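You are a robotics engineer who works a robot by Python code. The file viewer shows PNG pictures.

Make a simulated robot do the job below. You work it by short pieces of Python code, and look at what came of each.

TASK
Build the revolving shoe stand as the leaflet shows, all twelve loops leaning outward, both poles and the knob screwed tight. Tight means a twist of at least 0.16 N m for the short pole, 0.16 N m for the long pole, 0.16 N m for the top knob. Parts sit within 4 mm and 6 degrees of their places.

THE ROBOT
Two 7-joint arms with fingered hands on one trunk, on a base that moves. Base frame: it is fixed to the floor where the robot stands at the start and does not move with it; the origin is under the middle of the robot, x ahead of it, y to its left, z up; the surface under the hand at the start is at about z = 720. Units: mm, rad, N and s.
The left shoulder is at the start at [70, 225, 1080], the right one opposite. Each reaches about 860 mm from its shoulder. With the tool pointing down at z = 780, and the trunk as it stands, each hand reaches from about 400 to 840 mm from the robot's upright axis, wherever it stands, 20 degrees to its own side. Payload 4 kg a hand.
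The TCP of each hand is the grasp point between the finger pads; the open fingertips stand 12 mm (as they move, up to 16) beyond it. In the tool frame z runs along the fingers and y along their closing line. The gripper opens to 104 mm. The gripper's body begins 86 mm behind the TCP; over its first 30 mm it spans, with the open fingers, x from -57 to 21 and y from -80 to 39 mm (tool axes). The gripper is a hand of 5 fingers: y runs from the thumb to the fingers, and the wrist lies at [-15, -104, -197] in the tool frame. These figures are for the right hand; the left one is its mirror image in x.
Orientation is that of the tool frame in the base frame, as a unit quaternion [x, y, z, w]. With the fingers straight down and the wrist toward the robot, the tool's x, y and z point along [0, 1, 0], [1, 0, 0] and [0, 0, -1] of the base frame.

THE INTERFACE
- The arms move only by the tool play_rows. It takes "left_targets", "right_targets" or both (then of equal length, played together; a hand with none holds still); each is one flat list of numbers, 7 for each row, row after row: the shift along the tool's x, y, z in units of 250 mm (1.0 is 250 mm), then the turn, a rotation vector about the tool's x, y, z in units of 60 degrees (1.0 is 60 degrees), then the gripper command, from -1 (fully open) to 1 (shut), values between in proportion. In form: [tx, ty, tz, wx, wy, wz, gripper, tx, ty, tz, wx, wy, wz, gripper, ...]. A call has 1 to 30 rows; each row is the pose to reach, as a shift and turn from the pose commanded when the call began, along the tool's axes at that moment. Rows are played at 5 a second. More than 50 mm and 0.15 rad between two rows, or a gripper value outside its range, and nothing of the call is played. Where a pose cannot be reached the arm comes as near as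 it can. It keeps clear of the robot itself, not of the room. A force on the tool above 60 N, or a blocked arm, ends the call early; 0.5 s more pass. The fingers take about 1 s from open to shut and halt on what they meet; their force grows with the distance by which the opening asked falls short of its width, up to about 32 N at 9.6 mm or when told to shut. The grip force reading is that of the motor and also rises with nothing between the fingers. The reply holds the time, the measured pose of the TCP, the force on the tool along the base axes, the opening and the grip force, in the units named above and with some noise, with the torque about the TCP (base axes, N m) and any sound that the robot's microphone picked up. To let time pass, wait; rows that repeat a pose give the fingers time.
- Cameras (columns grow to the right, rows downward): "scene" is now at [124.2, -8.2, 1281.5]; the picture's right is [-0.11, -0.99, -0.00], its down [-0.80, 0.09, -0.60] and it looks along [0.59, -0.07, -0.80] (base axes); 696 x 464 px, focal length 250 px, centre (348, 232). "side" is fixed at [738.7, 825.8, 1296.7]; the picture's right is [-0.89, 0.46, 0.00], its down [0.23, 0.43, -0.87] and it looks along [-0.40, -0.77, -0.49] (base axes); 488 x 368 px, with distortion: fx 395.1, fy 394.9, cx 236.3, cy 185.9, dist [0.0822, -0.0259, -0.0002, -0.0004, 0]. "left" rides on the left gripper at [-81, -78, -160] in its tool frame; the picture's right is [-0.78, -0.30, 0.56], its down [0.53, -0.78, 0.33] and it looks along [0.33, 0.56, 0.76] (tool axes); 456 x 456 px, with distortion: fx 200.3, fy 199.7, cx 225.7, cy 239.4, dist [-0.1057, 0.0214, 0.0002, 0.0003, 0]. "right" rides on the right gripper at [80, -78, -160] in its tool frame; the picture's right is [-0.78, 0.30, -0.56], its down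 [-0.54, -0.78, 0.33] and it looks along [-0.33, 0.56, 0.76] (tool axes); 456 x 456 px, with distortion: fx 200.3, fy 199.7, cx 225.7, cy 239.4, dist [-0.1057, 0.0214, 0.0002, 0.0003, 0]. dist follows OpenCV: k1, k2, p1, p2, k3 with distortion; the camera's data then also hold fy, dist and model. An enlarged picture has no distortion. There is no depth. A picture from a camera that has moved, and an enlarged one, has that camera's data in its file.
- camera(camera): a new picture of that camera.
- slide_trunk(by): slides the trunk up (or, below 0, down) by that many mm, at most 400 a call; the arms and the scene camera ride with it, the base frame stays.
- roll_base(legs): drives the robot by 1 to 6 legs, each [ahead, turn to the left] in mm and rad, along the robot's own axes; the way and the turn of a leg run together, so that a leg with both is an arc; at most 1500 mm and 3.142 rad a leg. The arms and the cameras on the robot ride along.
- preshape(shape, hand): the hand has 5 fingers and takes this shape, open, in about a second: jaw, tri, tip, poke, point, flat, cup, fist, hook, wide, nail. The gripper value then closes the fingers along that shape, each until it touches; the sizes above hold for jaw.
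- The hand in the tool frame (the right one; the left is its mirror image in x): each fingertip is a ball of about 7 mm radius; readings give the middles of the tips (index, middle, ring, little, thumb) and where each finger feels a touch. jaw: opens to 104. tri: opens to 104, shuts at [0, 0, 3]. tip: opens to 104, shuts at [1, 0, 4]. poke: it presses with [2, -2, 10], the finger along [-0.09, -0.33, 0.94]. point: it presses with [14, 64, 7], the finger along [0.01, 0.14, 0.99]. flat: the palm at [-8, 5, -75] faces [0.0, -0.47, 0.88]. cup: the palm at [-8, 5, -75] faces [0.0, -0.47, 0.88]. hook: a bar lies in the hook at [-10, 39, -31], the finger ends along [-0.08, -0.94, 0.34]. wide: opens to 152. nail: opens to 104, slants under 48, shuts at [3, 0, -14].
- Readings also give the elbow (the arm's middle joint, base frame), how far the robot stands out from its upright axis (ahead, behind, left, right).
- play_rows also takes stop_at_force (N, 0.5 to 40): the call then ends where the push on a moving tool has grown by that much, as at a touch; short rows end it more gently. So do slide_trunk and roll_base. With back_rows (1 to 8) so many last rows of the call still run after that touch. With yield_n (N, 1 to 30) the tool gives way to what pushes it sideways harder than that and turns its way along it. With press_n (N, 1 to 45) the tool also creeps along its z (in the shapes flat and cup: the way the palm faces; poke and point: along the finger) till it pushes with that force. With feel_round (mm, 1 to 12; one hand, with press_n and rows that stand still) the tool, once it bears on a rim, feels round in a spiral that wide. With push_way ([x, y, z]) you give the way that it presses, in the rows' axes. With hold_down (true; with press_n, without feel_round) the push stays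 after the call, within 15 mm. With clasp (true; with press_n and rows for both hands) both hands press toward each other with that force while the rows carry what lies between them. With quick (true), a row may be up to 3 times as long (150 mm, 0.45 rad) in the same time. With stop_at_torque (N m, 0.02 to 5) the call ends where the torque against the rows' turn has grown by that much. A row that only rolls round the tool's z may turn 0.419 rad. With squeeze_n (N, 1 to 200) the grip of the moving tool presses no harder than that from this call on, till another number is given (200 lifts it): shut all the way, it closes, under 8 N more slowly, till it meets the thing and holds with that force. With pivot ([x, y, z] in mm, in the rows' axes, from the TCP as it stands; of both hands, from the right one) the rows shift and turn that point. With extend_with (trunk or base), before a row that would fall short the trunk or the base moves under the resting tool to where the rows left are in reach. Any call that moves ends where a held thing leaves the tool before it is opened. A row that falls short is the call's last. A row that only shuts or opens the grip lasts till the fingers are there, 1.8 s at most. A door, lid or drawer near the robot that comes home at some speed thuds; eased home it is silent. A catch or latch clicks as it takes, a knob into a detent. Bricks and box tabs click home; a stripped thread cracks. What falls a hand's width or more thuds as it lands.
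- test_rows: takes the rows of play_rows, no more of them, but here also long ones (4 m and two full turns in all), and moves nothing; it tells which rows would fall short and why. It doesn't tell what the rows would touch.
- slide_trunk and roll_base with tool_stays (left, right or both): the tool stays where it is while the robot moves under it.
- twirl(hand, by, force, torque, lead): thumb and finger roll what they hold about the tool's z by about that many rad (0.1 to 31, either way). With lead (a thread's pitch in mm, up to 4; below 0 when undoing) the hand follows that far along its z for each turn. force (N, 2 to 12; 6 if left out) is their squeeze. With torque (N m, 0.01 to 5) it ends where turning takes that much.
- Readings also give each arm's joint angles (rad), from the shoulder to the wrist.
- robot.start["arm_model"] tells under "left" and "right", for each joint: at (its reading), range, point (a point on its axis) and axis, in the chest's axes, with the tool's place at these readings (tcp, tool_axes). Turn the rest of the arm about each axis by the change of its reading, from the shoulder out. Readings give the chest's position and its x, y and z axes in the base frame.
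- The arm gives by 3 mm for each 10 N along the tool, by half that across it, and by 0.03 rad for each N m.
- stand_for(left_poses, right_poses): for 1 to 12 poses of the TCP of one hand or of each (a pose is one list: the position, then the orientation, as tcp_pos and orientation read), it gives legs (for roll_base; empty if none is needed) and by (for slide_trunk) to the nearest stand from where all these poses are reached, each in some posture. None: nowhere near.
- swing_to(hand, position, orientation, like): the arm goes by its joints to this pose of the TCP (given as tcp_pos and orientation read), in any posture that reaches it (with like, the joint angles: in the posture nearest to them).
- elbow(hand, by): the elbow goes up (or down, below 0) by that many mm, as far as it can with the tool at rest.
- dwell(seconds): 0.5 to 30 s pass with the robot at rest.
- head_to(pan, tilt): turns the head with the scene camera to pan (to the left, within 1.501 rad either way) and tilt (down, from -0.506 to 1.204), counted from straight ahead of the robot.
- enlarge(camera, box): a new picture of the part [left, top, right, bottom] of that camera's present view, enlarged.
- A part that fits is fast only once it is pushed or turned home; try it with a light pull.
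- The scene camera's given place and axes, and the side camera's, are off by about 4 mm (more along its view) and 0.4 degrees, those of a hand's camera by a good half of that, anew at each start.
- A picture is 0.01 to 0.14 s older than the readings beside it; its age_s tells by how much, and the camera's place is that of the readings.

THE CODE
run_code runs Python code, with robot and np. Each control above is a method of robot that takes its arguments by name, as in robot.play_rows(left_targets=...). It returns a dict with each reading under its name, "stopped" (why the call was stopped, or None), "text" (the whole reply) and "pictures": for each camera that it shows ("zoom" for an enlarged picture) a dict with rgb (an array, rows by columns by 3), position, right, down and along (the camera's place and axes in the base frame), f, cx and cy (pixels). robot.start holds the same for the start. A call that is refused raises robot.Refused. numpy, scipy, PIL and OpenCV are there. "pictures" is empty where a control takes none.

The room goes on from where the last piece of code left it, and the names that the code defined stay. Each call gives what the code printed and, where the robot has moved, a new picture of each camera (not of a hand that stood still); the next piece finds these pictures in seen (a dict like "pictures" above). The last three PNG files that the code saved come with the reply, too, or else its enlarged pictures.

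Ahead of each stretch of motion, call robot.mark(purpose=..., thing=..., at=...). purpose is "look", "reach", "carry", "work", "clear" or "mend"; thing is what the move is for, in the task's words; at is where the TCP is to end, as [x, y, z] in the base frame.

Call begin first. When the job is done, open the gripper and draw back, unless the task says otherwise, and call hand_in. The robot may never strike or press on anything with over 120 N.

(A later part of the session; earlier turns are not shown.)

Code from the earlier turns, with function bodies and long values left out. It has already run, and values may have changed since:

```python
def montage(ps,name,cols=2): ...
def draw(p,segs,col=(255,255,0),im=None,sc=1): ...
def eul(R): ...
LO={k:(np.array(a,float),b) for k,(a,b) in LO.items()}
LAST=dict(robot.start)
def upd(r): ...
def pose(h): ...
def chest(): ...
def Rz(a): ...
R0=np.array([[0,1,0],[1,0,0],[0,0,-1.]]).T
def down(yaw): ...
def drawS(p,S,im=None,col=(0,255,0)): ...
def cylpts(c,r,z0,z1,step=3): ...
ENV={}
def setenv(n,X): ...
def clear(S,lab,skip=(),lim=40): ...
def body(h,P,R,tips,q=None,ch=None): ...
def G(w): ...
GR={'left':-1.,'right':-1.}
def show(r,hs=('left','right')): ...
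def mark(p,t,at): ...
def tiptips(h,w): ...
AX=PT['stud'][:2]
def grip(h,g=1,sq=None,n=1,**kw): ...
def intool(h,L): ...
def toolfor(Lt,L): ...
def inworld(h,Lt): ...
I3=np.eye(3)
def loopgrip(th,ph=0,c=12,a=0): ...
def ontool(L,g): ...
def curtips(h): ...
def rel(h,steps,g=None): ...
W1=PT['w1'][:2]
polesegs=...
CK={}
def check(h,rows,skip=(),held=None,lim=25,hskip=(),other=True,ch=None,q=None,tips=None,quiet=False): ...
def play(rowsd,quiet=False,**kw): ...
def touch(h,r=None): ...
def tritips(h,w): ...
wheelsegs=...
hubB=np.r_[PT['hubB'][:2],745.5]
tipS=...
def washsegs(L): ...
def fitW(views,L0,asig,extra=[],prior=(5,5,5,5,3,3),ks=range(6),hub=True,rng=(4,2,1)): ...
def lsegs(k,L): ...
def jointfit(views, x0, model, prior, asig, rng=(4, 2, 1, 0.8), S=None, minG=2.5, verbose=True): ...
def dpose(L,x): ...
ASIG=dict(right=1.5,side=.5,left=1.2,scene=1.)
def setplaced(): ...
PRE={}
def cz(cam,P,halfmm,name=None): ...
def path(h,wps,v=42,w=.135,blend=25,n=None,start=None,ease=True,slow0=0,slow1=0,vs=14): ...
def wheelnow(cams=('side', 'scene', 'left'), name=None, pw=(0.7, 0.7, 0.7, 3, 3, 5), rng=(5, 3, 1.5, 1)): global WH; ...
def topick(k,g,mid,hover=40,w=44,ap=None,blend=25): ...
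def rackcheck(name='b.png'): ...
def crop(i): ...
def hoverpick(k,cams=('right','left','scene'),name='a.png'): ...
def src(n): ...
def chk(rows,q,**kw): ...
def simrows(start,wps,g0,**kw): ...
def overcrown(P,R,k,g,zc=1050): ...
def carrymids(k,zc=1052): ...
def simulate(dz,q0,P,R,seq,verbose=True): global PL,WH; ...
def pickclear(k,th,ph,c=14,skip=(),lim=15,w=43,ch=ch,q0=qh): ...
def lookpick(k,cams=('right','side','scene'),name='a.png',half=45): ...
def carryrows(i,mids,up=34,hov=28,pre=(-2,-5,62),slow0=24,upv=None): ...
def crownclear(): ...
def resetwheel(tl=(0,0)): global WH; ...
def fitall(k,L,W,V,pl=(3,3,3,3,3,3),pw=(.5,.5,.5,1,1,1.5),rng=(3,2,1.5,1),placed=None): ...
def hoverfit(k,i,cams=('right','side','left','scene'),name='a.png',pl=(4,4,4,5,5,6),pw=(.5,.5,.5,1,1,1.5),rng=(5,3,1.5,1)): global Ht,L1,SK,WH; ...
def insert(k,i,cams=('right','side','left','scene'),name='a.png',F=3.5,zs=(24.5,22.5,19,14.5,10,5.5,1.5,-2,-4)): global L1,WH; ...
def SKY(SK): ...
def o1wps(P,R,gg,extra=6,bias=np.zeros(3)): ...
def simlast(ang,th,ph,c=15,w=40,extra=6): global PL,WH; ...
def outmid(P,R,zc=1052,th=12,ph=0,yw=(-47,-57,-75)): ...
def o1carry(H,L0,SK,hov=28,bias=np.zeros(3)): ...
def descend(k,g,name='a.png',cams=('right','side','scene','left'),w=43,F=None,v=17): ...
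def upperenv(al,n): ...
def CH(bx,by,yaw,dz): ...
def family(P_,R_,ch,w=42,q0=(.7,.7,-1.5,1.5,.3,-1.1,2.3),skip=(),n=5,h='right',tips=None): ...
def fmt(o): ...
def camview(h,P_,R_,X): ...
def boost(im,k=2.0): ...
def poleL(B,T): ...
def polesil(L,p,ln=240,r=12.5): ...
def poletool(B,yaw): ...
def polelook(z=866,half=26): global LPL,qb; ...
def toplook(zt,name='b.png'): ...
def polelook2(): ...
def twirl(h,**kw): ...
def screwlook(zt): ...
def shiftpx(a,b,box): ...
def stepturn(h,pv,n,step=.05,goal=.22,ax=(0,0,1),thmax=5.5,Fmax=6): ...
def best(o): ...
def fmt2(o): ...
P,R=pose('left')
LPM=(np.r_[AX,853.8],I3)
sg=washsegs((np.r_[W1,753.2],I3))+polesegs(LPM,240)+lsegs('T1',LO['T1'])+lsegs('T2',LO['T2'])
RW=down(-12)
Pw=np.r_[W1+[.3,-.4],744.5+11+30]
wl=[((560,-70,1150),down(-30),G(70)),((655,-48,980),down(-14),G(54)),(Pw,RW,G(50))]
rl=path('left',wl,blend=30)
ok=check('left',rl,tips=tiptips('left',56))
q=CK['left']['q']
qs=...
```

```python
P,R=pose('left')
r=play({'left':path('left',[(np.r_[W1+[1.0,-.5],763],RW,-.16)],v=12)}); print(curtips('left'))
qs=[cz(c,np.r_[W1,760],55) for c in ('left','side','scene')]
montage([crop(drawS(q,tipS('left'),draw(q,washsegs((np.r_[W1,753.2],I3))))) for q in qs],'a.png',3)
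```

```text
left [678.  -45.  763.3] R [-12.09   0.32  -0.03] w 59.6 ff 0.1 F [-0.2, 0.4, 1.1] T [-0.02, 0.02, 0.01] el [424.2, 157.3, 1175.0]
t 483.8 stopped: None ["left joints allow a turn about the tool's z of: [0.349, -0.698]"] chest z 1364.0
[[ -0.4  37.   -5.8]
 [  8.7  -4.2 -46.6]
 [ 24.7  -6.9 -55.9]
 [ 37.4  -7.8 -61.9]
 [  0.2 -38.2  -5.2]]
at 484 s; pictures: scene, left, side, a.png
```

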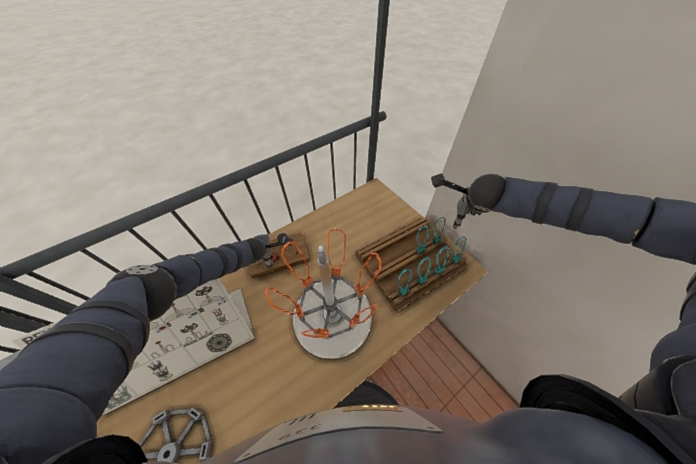

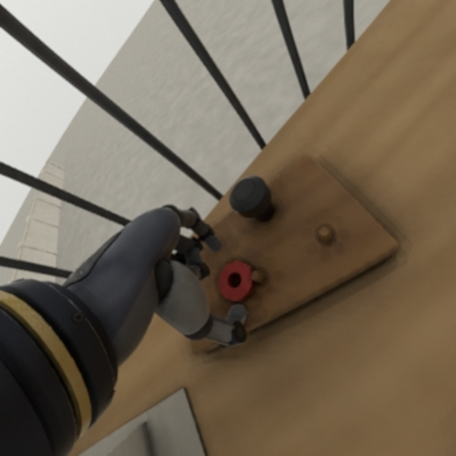

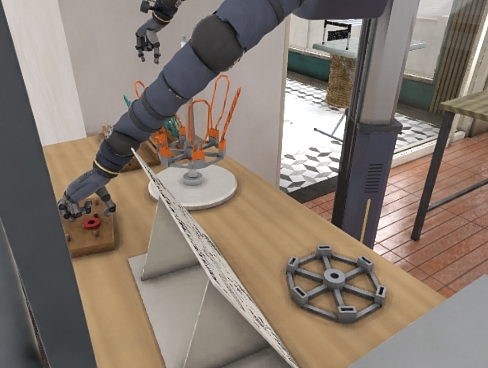

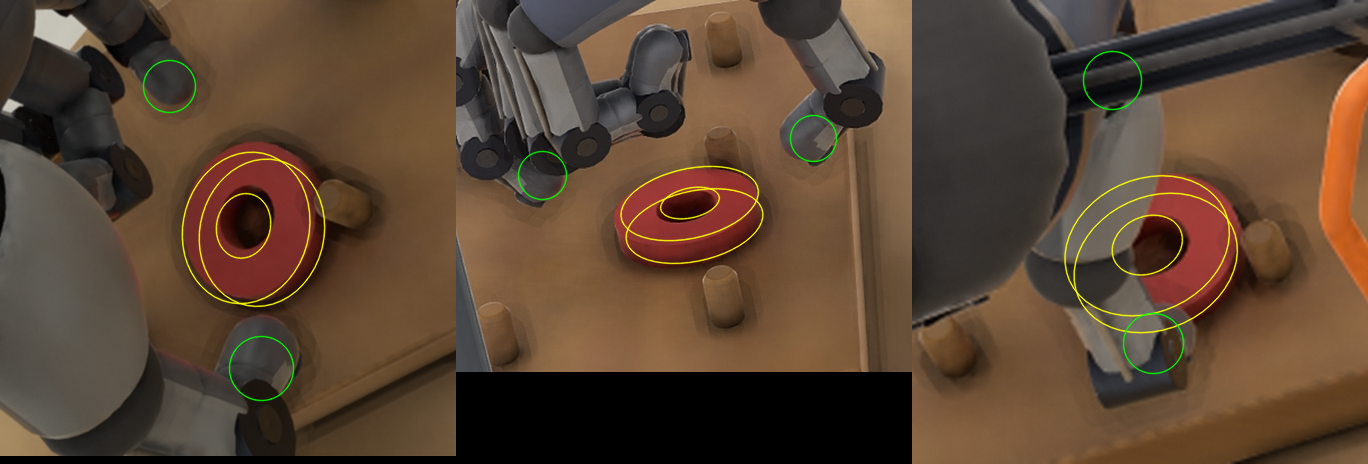

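```python
P,R=pose('left')
r=play({'left':path('left',[(P+[-.7,-.2,-9],R,-.06),(P+[-.7,-.2,-16],R,-.025)],v=8,blend=3)},stop_at_force=3); print(curtips('left'),touch('left'))
qs=[cz(c,np.r_[W1,755],50) for c in ('left','side')]
if not r['stopped']:
    r=upd(robot.play_rows(left_targets=[0,0,0,0,0,0,float(GR['left'])]*4,press_n=3)); show(r,['left']); print(curtips('left'),touch('left'))
qs+=[cz(c,np.r_[W1,755],50) for c in ('left','side')]
montage([crop(q['rgb']) for q in qs],'a.png',4)
```

```text
left [676.7 -44.  749.2] R [-12.09   0.32  -0.03] w 55.0 ff 0.6 F [-0.2, 0.6, -0.7] T [0.01, -0.02, -0.02] el [415.1, 137.7, 1162.7]
t 485.1 stopped: None ["left joints allow a turn about the tool's z of: [0.175, -0.524]"] chest z 1364.0
[[  0.2  31.9  -8.7]
 [  8.7  -4.2 -46.6]
 [ 24.3  -6.5 -55.5]
 [ 35.7  -7.6 -62. ]
 [ -0.3 -32.8  -8.7]] None
left [677.8 -44.  743.1] R [-11.93   0.32  -0.03] w 53.2 ff 0.1 F [0.2, -0.2, 0.0] T [-0.03, -0.01, -0.03] el [409.8, 134.2, 1158.8]
t 486.3 stopped: None ["left joints allow a turn about the tool's z of: [0.175, -0.349]"] chest z 1364.0
[[ -0.5  32.3 -10. ]
 [  8.7  -4.2 -46.6]
 [ 24.3  -6.5 -55.5]
 [ 35.7  -7.6 -62. ]
 [ -0.1 -33.9 -11. ]] None
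at 486 s; pictures: scene, left, side, a.png
```

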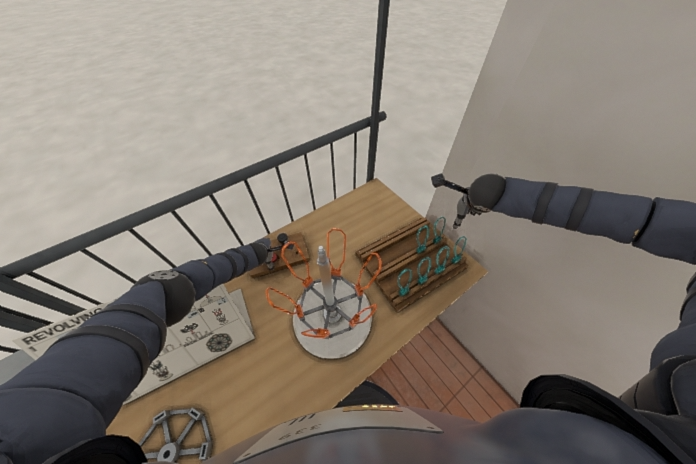

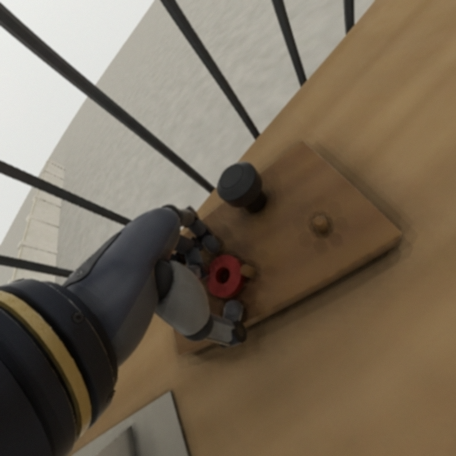

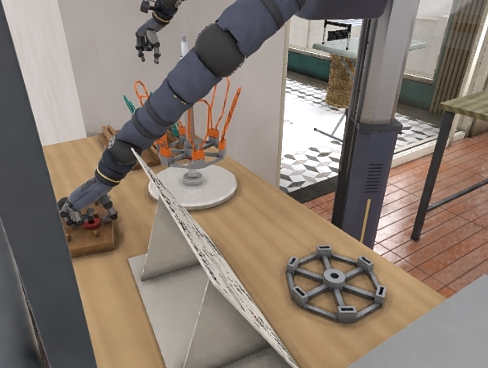

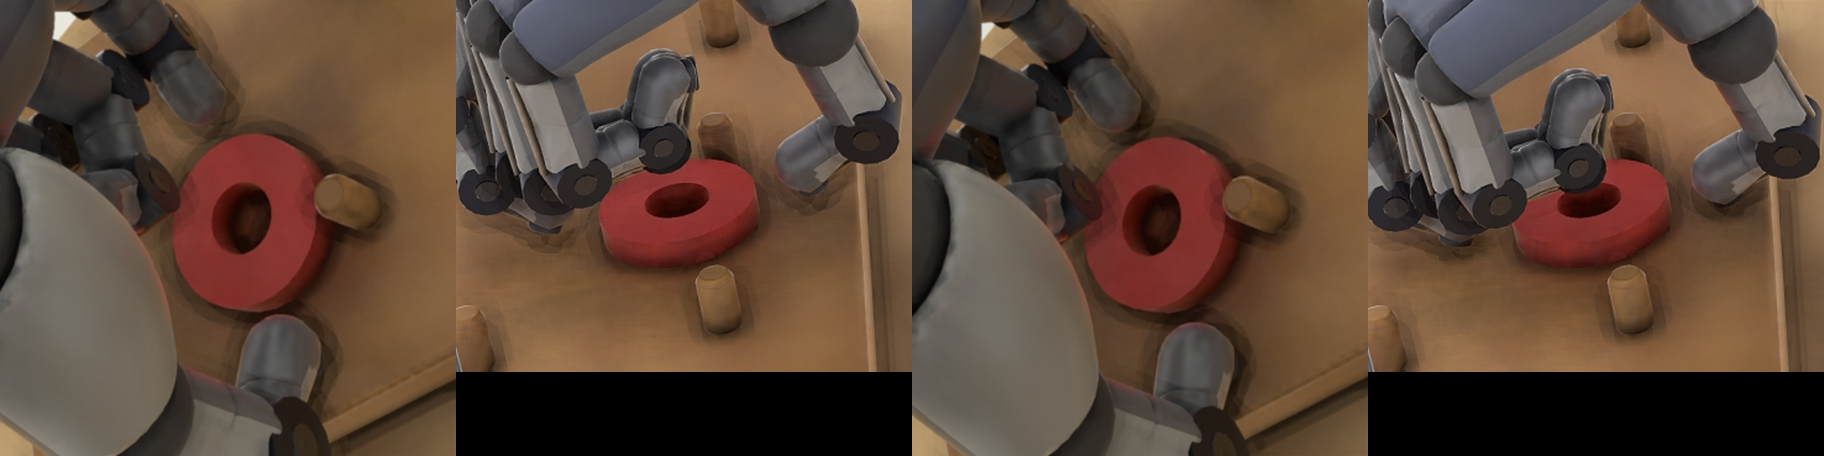

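```python
r=upd(robot.play_rows(left_targets=[0,0,0,0,0,0,.045]*5,press_n=3)); GR['left']=.045; show(r,['left']); print(curtips('left'),touch('left'))
qs=[cz(c,np.r_[W1,752],42) for c in ('left','side')]
montage([crop(q['rgb']) for q in qs],'a.png',2)
```

```text
left [676.4 -45.2 738.3] R [-11.93   0.16  -0.02] w 49.0 ff 0.0 F [-1.1, 1.1, 4.2] T [-0.01, -0.03, -0.04] el [403.6, 127.3, 1154.6]
t 487.8 stopped: None ["left joints allow a turn about the tool's z of: [0.175, -0.349]"] chest z 1364.3
[[ -0.7  31.3 -12.6]
 [  8.7  -4.2 -46.6]
 [ 24.3  -6.5 -55.5]
 [ 37.2  -7.9 -62. ]
 [  0.5 -32.4 -14.2]] [[-3.9, 28.0, -4.6], None, None, None, [2.6, -27.4, -5.2]]
at 488 s; pictures: scene, left, side, a.png
```

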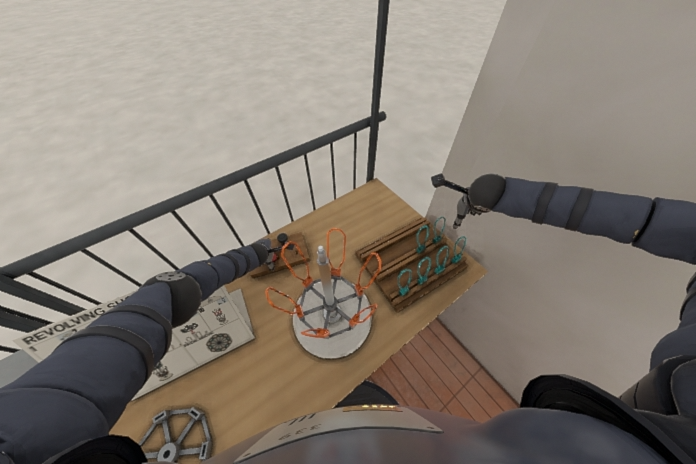

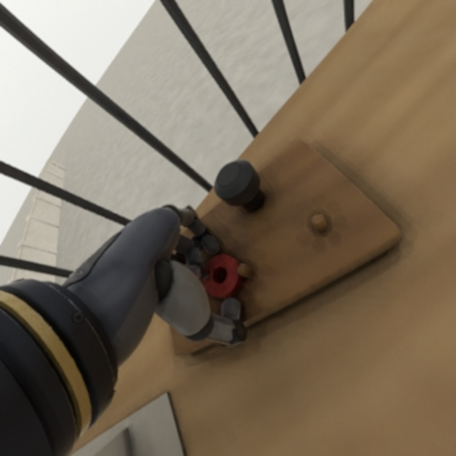

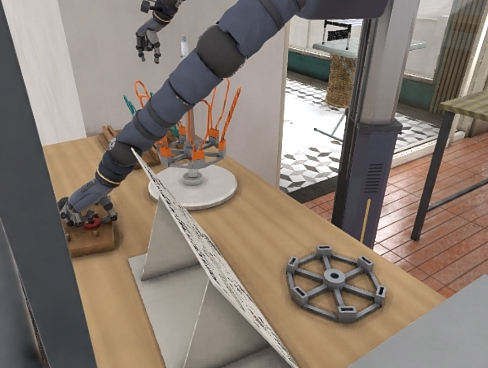

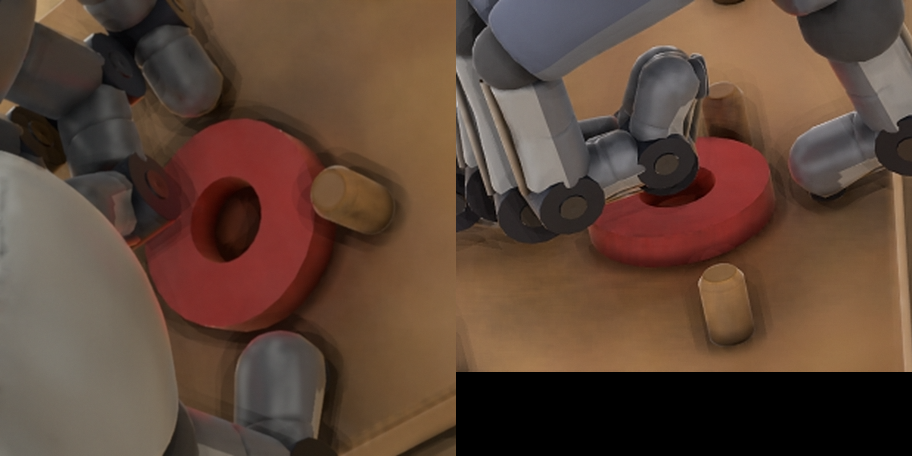

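```python
r=upd(robot.play_rows(left_targets=[0,0,0,0,0,0,1.]*3,press_n=3,squeeze_n=6)); GR['left']=1; show(r,['left']); print(curtips('left')[[0,4]],touch('left'))
qs=[cz(c,np.r_[W1,752],42) for c in ('left','side')]
if LAST['left_width']>33:
    mark('carry','red washer',np.r_[AX,1130])
    r=play({'left':rel('left',[(0,0,z) for z in (6,14,22,30)])}); print(curtips('left')[[0,4]],touch('left'))
    qs+=[cz(c,np.r_[W1,779],42) for c in ('left','side')]
montage([crop(q['rgb']) for q in qs],'a.png',4)
```

```text
left [676.3 -44.6 737.4] R [-12.09   0.32  -0.03] w 34.3 ff 5.9 F [0.4, -0.9, 0.3] T [-0.02, 0.03, 0.01] el [401.9, 129.1, 1154.1]
t 488.9 stopped: None ["left joints allow a turn about the tool's z of: [0.175, -0.349]"] chest z 1365.0
[[ -2.6  22.9 -13.4]
 [ -0.9 -25.7 -15.3]] [[-2.3, 17.3, -13.5], None, None, None, [-2.4, -19.7, -14.8]]
left [676.2 -45.  769.2] R [-12.09   0.32  -0.03] w 32.0 ff 6.3 F [-0.1, -0.6, 0.5] T [0.0, 0.01, -0.03] el [425.6, 160.8, 1174.5]
t 490.3 stopped: None ["left joints allow a turn about the tool's z of: [0.349, -0.698]"] chest z 1365.0
[[ -2.6  22.9 -13.4]
 [ -2.9 -25.1 -14.7]] [[-0.7, 17.8, -12.9], None, None, None, [-2.8, -18.6, -13.9]]
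at 490 s; pictures: scene, left, side, a.png
```

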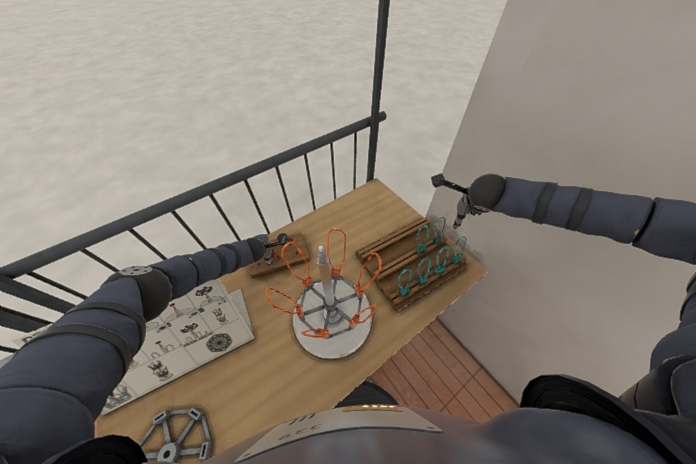

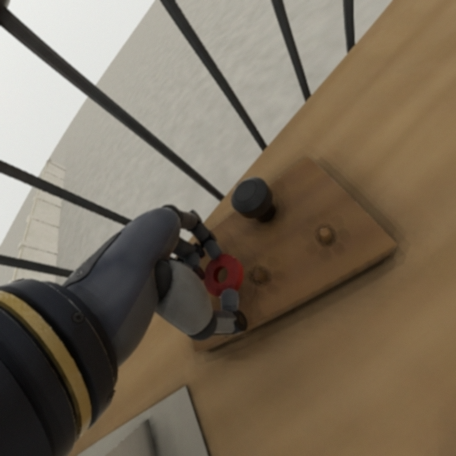

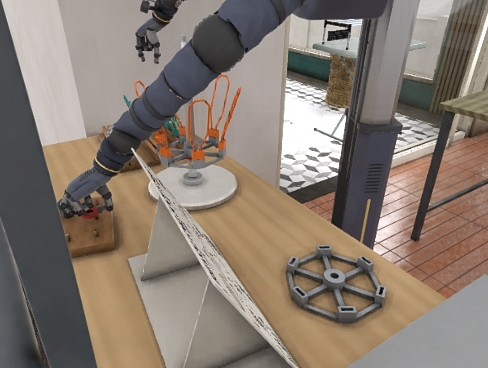

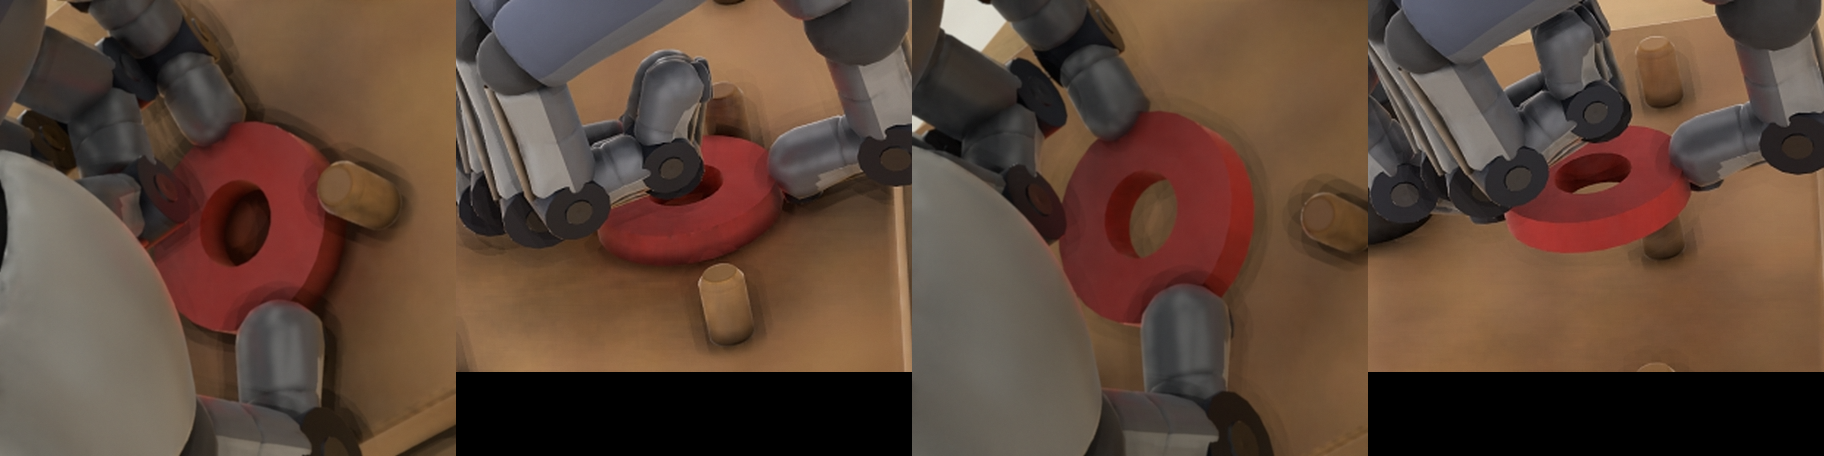

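```python
P,R=pose('left'); Wg=(P+R@np.array([-1.5,-.8,-14.5]),I3)
def washedges(L,cam):
    a=np.linspace(0,2*np.pi,72,endpoint=False); n=np.c_[np.cos(a),np.sin(a),0*a]; t=np.c_[-np.sin(a),np.cos(a),0*a]; z=np.array([0,0,1.])
    v=L[1].T@(cam-L[0]); v/=np.linalg.norm(v); far=n@v<-.15; near=n@v>.15
    X=np.r_[n*19.7,n*19.7-z*8]; N=np.r_[n,n]; T=np.r_[t,t]; act=np.r_[far|(np.abs(n@v)<.2),near]
    return (L[0]+X@L[1].T,N@L[1].T,T@L[1].T,act,'o')
V=[(c,cz(c,Wg[0],36)) for c in ('left','side','scene')]
x,qs=jointfit(V[:2],np.zeros(5),lambda x,cam:[washedges(dpose(Wg,np.r_[x,0]),cam)],[2,2,2,8,8],{'left':1.2,'side':.8},(4,2,1),S=np.array([[0,0,0,.1]]))
Wf=dpose(Wg,np.r_[x,0]); print(x,intool('left',Wf)[0]); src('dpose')
montage([crop(draw(q,washsegs(Wf))) for q in qs]+[crop(cz('side',P+R@np.array([-2,-19,-13]),14)['rgb'])],'a.png',3)
```

```text
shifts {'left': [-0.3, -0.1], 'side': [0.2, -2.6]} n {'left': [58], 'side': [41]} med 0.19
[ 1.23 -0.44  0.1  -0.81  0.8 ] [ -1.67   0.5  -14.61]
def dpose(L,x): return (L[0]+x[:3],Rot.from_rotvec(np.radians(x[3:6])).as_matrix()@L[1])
at 490 s; pictures: a.png
```

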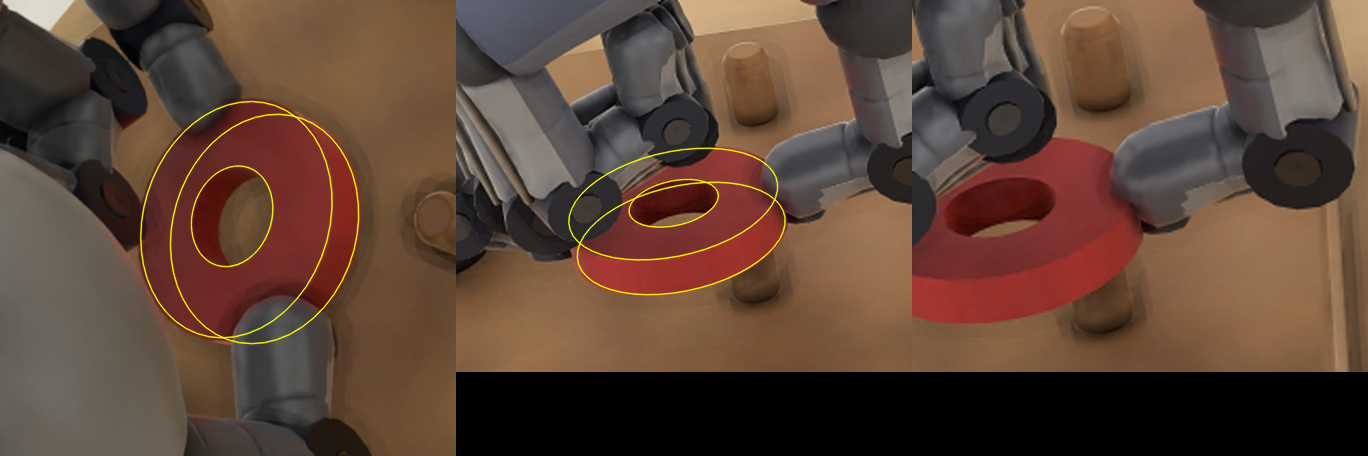

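```python
HW=intool('left',Wf); y0=eul(pose('left')[1]@R0.T)[0]; ENV.pop('w1',None)
def washtool(T,yaw): return toolfor(HW,(np.array(T,float),Rz(yaw-y0)))
AXT=AX+np.array([-.6,.1]); ZS=1143.6
wl=[washtool([655,-48,980],-16),washtool([570,-72,1140],-28),washtool([430,-125,1178],-42),washtool(np.r_[AXT,ZS+8+14],-45),washtool(np.r_[AXT,ZS+8+4.5],-45)]
rl=path('left',wl,v=48,blend=22,slow1=6,vs=12)
heldW=np.r_[cylpts((0,0),20,-8,0)]@HW[1].T+HW[0]
def nailtips(): return curtips('left')
ok=check('left',rl,tips=nailtips(),held=heldW)
def washlook():
    global Wn,qw
    Wn=inworld('left',HW); print('model washer',Wn[0])
    qw=[cz(c,np.r_[AX,1146],32) for c in ('left','side','scene')]; ideal=(np.r_[AXT,Wn[0][2]],I3)
    montage([crop(q['rgb']) for q in qw]+[crop(draw(q,polesegs((np.r_[AXT,853.6],I3),240),(0,255,0),draw(q,washsegs(ideal)))) for q in qw],'a.png',3)
if ok:
    r=play({'left':rl}); print(curtips('left')[[0,4]],touch('left')); washlook()
```

```text
left 16 rows; ik err 0.1 joint margin 0.16 j 4 q [ 1.59  0.53 -1.7   2.35  0.85 -1.43  1.52] elbow [ 485.35  195.7  1369.5 ] 
   {'lp*': (12.3, 'held', 15.0), 'lp': (12.6, 'f0', 15.0)}
left [ 375.4 -144.5 1138.9] R [-44.57  -0.17   1.3 ] w 31.7 ff 6.0 F [-0.2, 0.5, -0.3] T [0.02, 0.02, -0.03] el [486.2, 190.2, 1367.5]
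t 493.9 stopped: None ["left joints allow a turn about the tool's z of: [4.189, -1.571]"] chest z 1362.2
[[ -2.6  22.9 -13.4]
 [ -2.9 -25.1 -14.7]] [[-0.8, 18.3, -11.7], None, None, None, [-3.5, -19.1, -14.1]]
model washer [ 374.32 -146.24 1153.47]
at 494 s; pictures: scene, left, side, a.png
```

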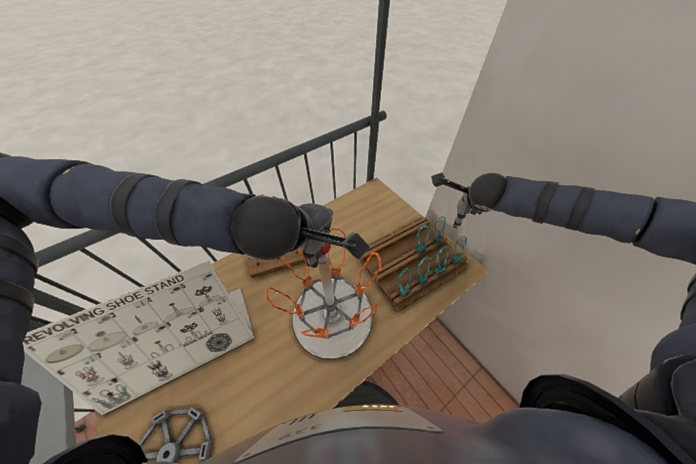

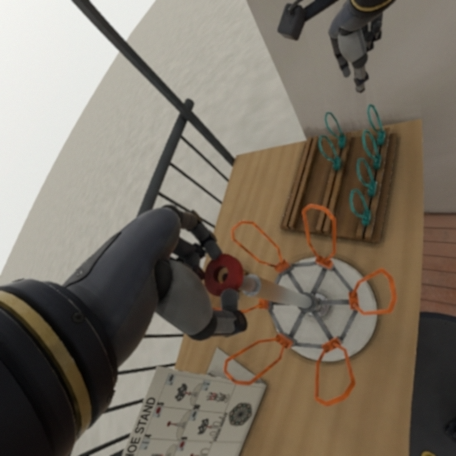

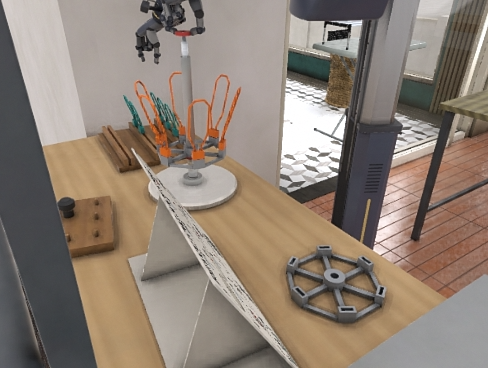

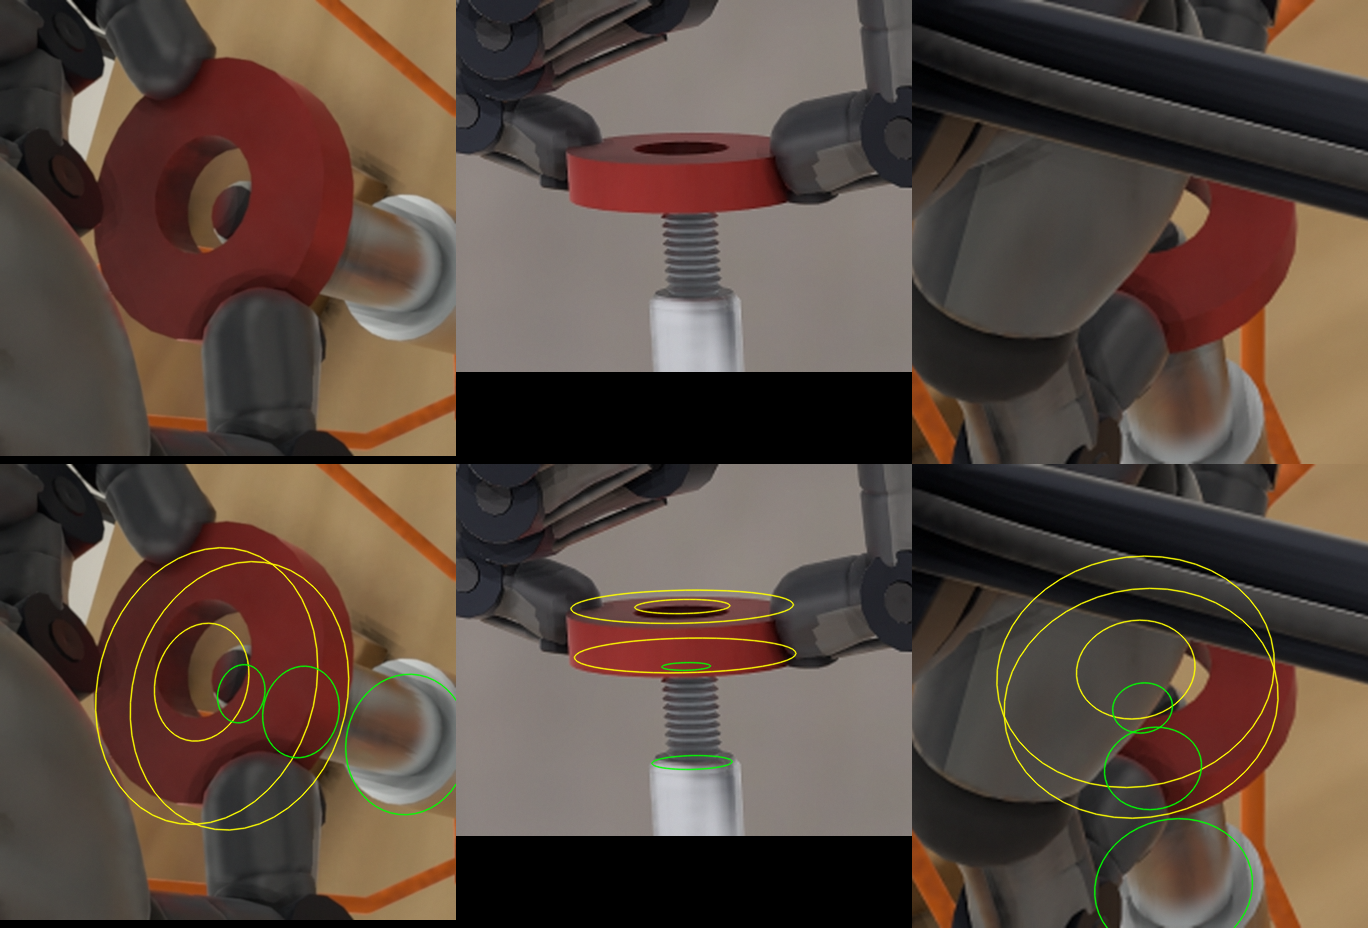

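```python
d=np.array([-.4,2.1,0]); steps=[d*.8+[0,0,-1]]+[d+[0,0,-z] for z in (4,8,12,15,17.5,19.5,21)]
z0=pose('left')[0][2]; r=play({'left':rel('left',steps)},stop_at_force=2); print('down',z0-pose('left')[0][2],touch('left'),curtips('left')[[0,1,4]])
Wn=inworld('left',HW); qw=[cz(c,np.r_[AX,1130],32) for c in ('left','side','scene')]; ideal=(np.r_[AXT,Wn[0][2]-.8],I3)
montage([crop(q['rgb']) for q in qw]+[crop(draw(q,polesegs((np.r_[AXT,853.6],I3),240),(0,255,0),draw(q,washsegs(ideal)))) for q in qw],'a.png',3)
```

```text
left [ 377.1 -142.6 1116.4] R [-44.57  -0.17   1.3 ] w 31.6 ff 6.0 F [-0.7, 0.1, 0.1] T [0.0, 0.0, 0.01] el [486.3, 192.4, 1354.4]
t 496.0 stopped: None ["left joints allow a turn about the tool's z of: [4.189, -1.571]"] chest z 1362.2
down 22.5 [[-1.4, 17.4, -12.0], None, None, None, [-3.8, -18.9, -13.7]] [[ -2.6  22.9 -13.4]
 [  9.   -2.5 -59. ]
 [ -2.9 -25.1 -14.7]]
at 496 s; pictures: scene, left, side, a.png
```

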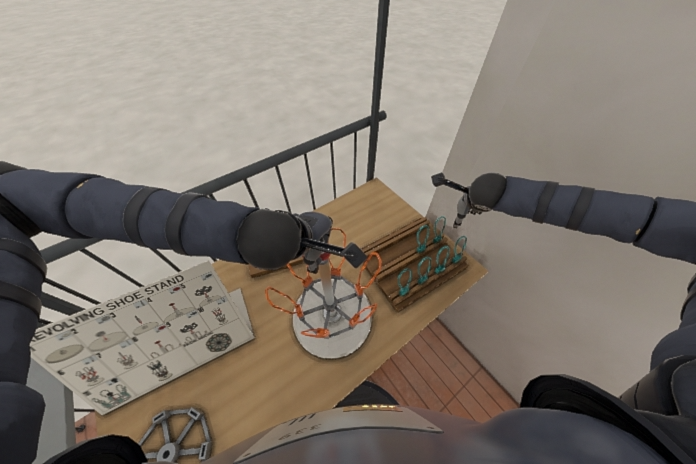

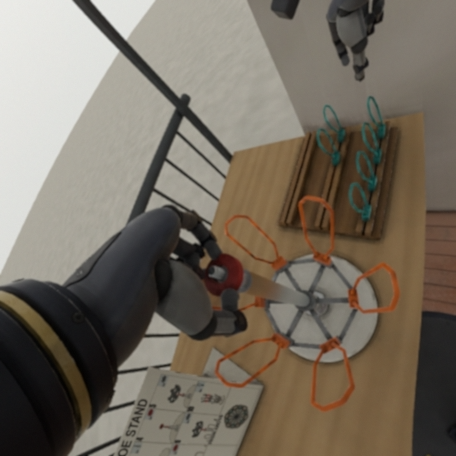

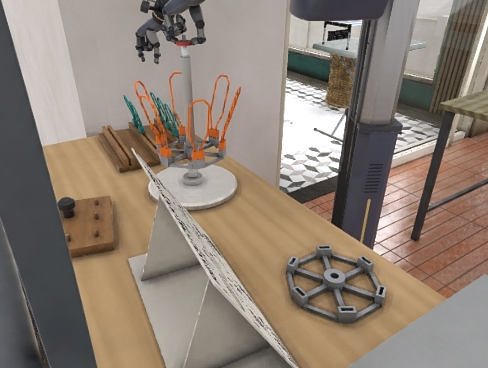

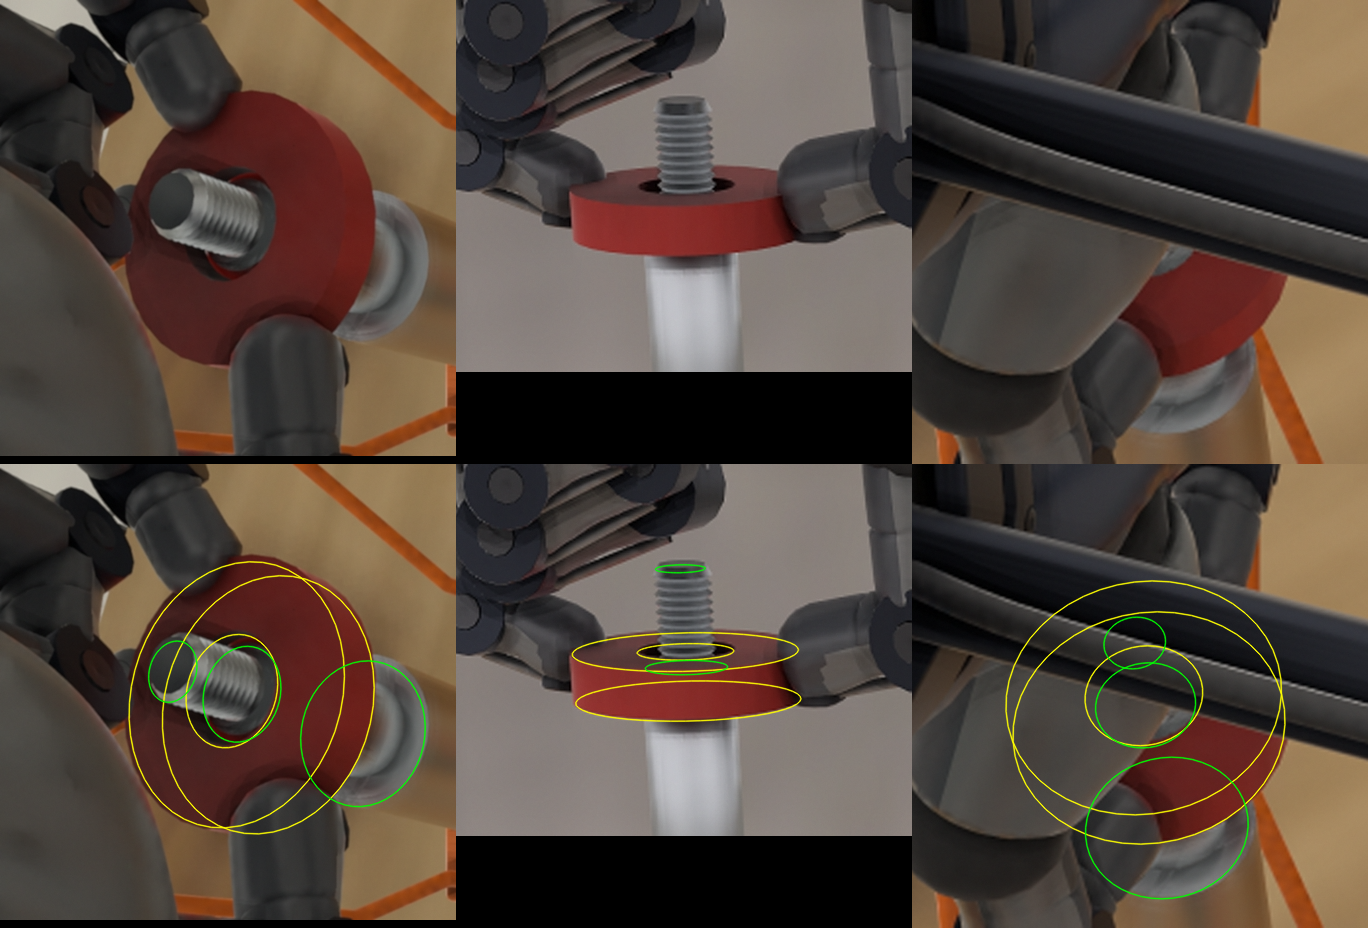

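```python
z0=pose('left')[0][2]; r=play({'left':rel('left',[(0,0,-z) for z in (4,8,11.5,14)])},stop_at_force=2); print('down',z0-pose('left')[0][2],touch('left'))
mark('clear','red washer',pose('left')[0]+[0,0,60]); grip('left',-.1)
qw=[cz(c,np.r_[AX,1115],36) for c in ('left','side','scene')]; ideal=(np.r_[AXT,1101.6],I3)
montage([crop(draw(q,washsegs(ideal))) for q in qw],'a.png',3)
```

```text
left [ 375.3 -142.9 1109.5] R [-44.57  -0.13   1.19] w 31.6 ff 5.7 F [-0.2, -0.7, 0.4] T [-0.05, -0.01, 0.03] el [484.7, 193.2, 1348.1]
t 497.3 stopped: stopped in row 4 (left hand): the force on the tool changed by as much as was asked; the commanded pose now lies on the row's line, as far along as the tool got ["left joints allow a turn about the tool's z of: [4.189, -1.571]", "stopped in row 4 (left hand): the force on the tool changed by as much as was asked; the commanded pose now lies on the row's line, as far along as the tool got"] chest z 1363.2
down 6.900000000000091 [[-1.2, 18.4, -11.9], [4.0, -0.3, -34.7], None, None, [-3.3, -18.4, -14.2]]
left [ 375.3 -142.8 1109.3] R [-44.57  -0.13   1.19] w 56.9 ff 0.1 F [-0.3, 0.8, -0.4] T [-0.03, 0.02, -0.01] el [484.7, 193.2, 1348.1]
t 498.8 stopped: None ["left joints allow a turn about the tool's z of: [4.189, -1.571]"] chest z 1363.2
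[-0.5, 34.4, -7.5] [0.0, -36.5, -8.1]
at 499 s; pictures: scene, left, side, a.png
```

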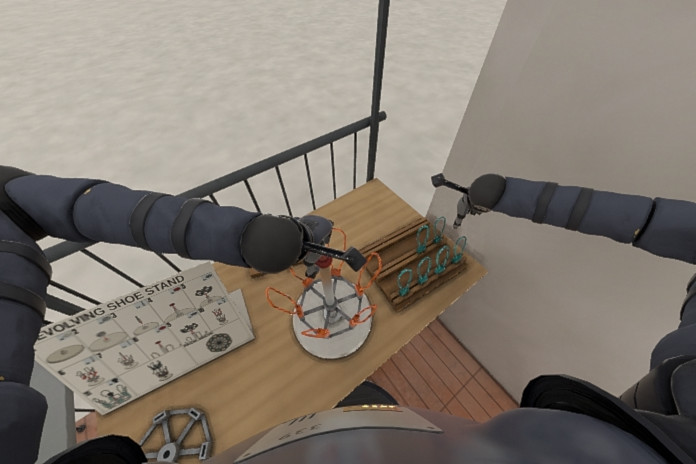

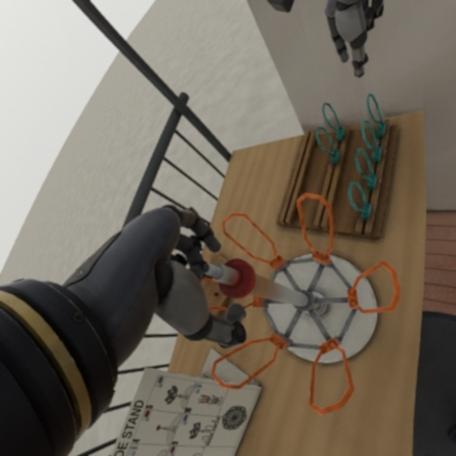

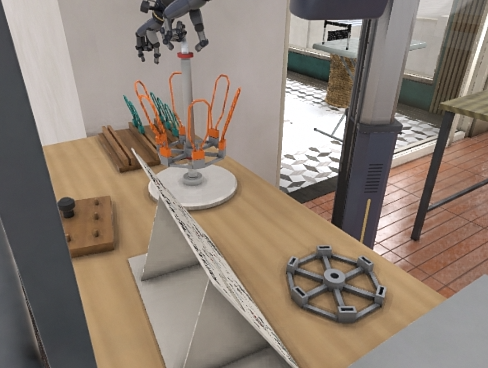

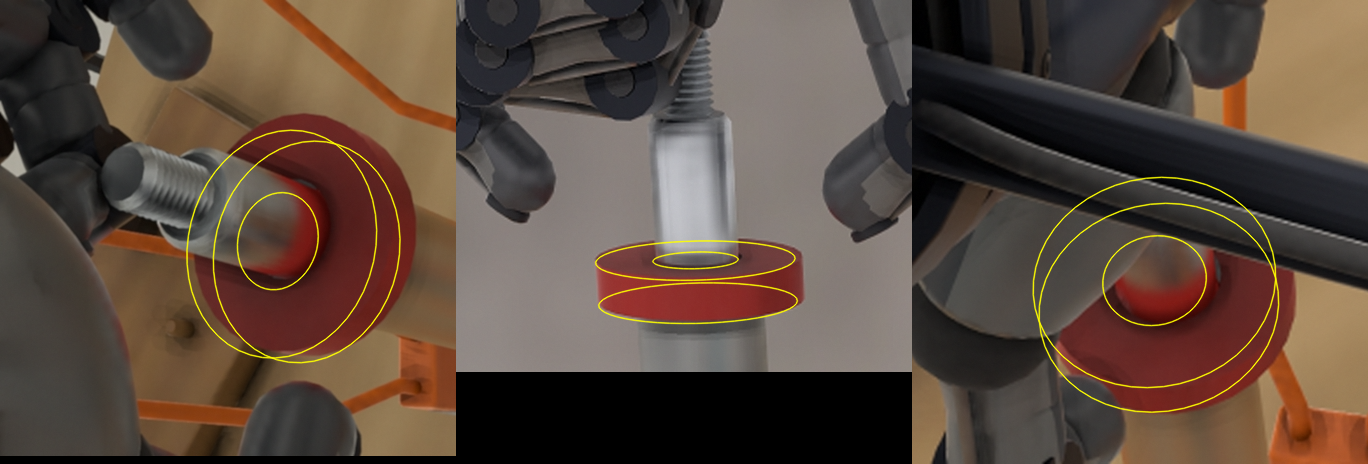

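```python
setenv('w2',cylpts(AX,20,1093.6,1101.8))
WB=(np.array(hubB,float),Rz(4.3)); print(hubB)
V=[cz('side',WB[0],120),cz('scene',WB[0],120)]
WB2,qs=fitW(V,WB,[.5,1.0],prior=(3,3,1,3,1,1)); print(WB2[0],eul(WB2[1]))
montage([crop(draw(q,wheelsegs(WB2),(0,255,0))) for q in qs],'a.png',2)
ch=chest(); qL=LAST['left_joint angles']
for yaw in (-56,-26,4,34,64):
    print('pick',yaw,fmt(family(np.r_[hubB[:2],742.5],down(yaw),ch,q0=qL,h='left',tips=tritips('left',50),skip=('whB','table'),n=5)), clear(*body('left',np.r_[hubB[:2],742.5],down(yaw),tritips('left',36)),lim=10))
for yaw in (-80,-60,-40,-20):
    for z in (1125,1185): print('place',yaw,z,fmt(family(np.r_[AX,z],down(yaw),ch,q0=qL,h='left',tips=tritips('left',36),skip=('lp','w2'))))
```

```text
[276.74 370.82 745.5 ]
edgefit [276.63 370.78 744.     4.27  -0.05  -0.21] shifts [-0.2   1.89 -0.71 -0.21] n [124, 70] med 0.12
[276.63 370.78 744.  ] [ 4.27 -0.2  -0.06]
pick -56 -133:0.02/30 -133:0.02/30 -133:0.02/30 -125:0.17/30 -117:0.14/30 -113:0.08/30 {'table': (9.9, 'f1'), 'whB': (-5.7, 'th')}
pick -26 -147:0.02/30 -147:0.02/30 -147:0.02/30 -136:0.16/30 -126:0.21/30 -120:0.24/30 {'table': (9.9, 'f1'), 'whB': (-6.5, 'th')}
pick 4 -153:0.02/30 -153:0.02/30 -153:0.02/30 -146:0.09/30 -137:0.20/30 -132:0.31/30 {'table': (9.9, 'f1'), 'whB': (-6.6, 'th')}
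pick 34 -154:0.02/30 -154:0.02/30 -154:0.02/30 -151:0.09/30 -150:0.17/30 -149:0.34/30 {'table': (9.8, 'f1'), 'whB': (-6.0, 'th')}
pick 64 -191:0.34/30 -173:0.34/30 -165:0.11/30 -162:0.02/30 -162:0.02/30 -162:0.02/30 {'table': (9.8, 'f1'), 'whB': (-4.6, 'th')}
place -80 1125 -193:0.25/30 -109:0.25/30 -24:0.25/30 61:0.25/30 139:0.25/30 189:0.09/30
place -80 1185 -170:0.25/30 -84:0.25/30 2:0.25/30 88:0.25/30 173:0.25/30 236:0.10/30
place -60 1125 -218:0.19/30 -134:0.19/30 -44:0.19/30 48:0.19/30 136:0.19/30 204:0.11/30
place -60 1185 -187:0.13/30 -102:0.18/30 -9:0.18/30 82:0.18/30 172:0.18/30 243:0.17/30
place -40 1125 -231:0.04/30 -151:0.18/30 -58:0.18/30 41:0.18/30 138:0.18/30 214:0.16/30
place -40 1185 -143:0.02/30 -116:0.09/30 -20:0.17/30 79:0.17/30 174:0.17/30 251:0.17/30
place -20 1125 -114:0.02/30 -114:0.02/30 -71:0.11/30 29:0.23/30 130:0.23/30 212:0.23/30
place -20 1185 -44:0.02/30 -44:0.02/30 -31:0.05/30 70:0.22/30 169:0.22/30 249:0.22/30
at 499 s; pictures: a.png
```

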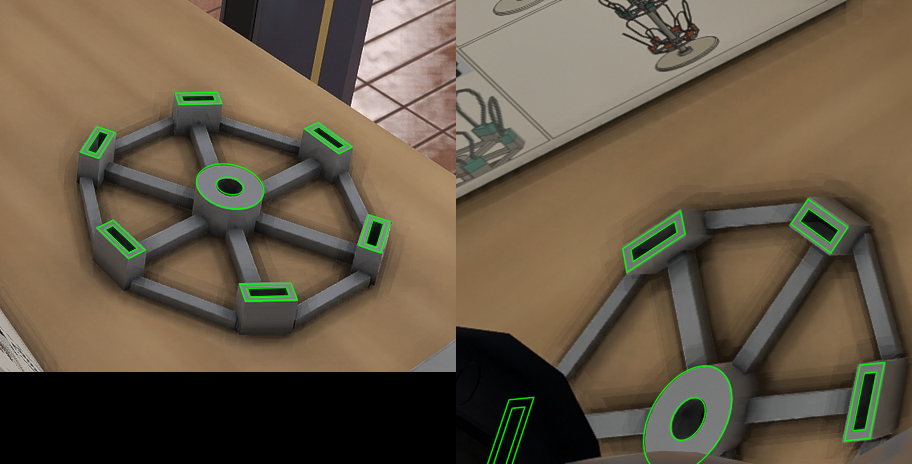

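```python
B_=np.degrees(-0.414)
for dz in (315,325,335,345):
    print(dz,[(k,best(family(*ontool(LO[k],loopgrip(27,0,13)),CH(1,0,B_,dz),skip=['rack']+[n for n in ENV if n[0]=='T'],n=3))) for k in ('T1','T4','T5','T6')])
P,R=pose('left'); ch2=(chest()[0]+[0,0,45],chest()[1]); P1=P+[0,0,45]
Pb=np.r_[hubB[:2],742.5]; RB=down(-26)
for mids in ([((375,-60,1170),down(-42)),((345,200,1030),down(-32))],[((400,-60,1170),down(-42)),((380,220,1030),down(-32))]):
    rl=path('left',mids+[(Pb+[10,-8,130],RB),(Pb+[0,0,62],RB)],start=(P1,R),blend=30); check('left',rl,ch=ch2,tips=tiptips('left',60),other=False)
    check('left',[(Pb,RB,0)],ch=ch2,q=CK['left']['q'],tips=tritips('left',56),other=False)
```

```text
315 [('T1', '-300:0.54/18pO6'), ('T4', '-257:0.76/30'), ('T5', '-280:0.79/30'), ('T6', '-258:0.53/30')]
325 [('T1', '-302:0.52/18pO6'), ('T4', '-262:0.75/30'), ('T5', '-281:0.77/30'), ('T6', '-241:0.41/30')]
335 [('T1', '-305:0.51/18pO6'), ('T4', '-266:0.73/30'), ('T5', '-282:0.73/30'), ('T6', '-239:0.19/30')]
345 [('T1', '-307:0.49/18pO6'), ('T4', '-270:0.71/30'), ('T5', '-282:0.65/30'), ('T6', 'none')]
left 18 rows; ik err 118.5 joint margin 0.02 j 4 q [ 0.54  1.17 -2.52  1.58 -1.14 -1.11  2.86] elbow [ 329.21  427.65 1279.12] 
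   {'lp': (15.2, 'f0', 0.0)}
left 1 rows; ik err 0.1 joint margin 0.02 j 7 q [ 0.39  0.97 -2.46  1.3  -1.08 -1.11  2.98] elbow [ 317.83  396.24 1220.59] 
   {'table': (9.7, 'f1', 0.0), 'whB': (1.2, 'f1', 0.0)}
left 19 rows; ik err 77.5 joint margin 0.02 j 4 q [ 0.54  1.17 -2.52  1.58 -1.14 -1.11  2.86] elbow [ 329.2   427.66 1279.13] 
   {'lp': (19.9, 'f0', 0.0)}
left 1 rows; ik err 0.1 joint margin 0.02 j 7 q [ 0.39  0.97 -2.46  1.3  -1.08 -1.11  2.98] elbow [ 317.82  396.24 1220.59] 
   {'table': (9.7, 'f1', 0.0), 'whB': (1.2, 'f1', 0.0)}
at 499 s; pictures: none, as the robot has not moved
```

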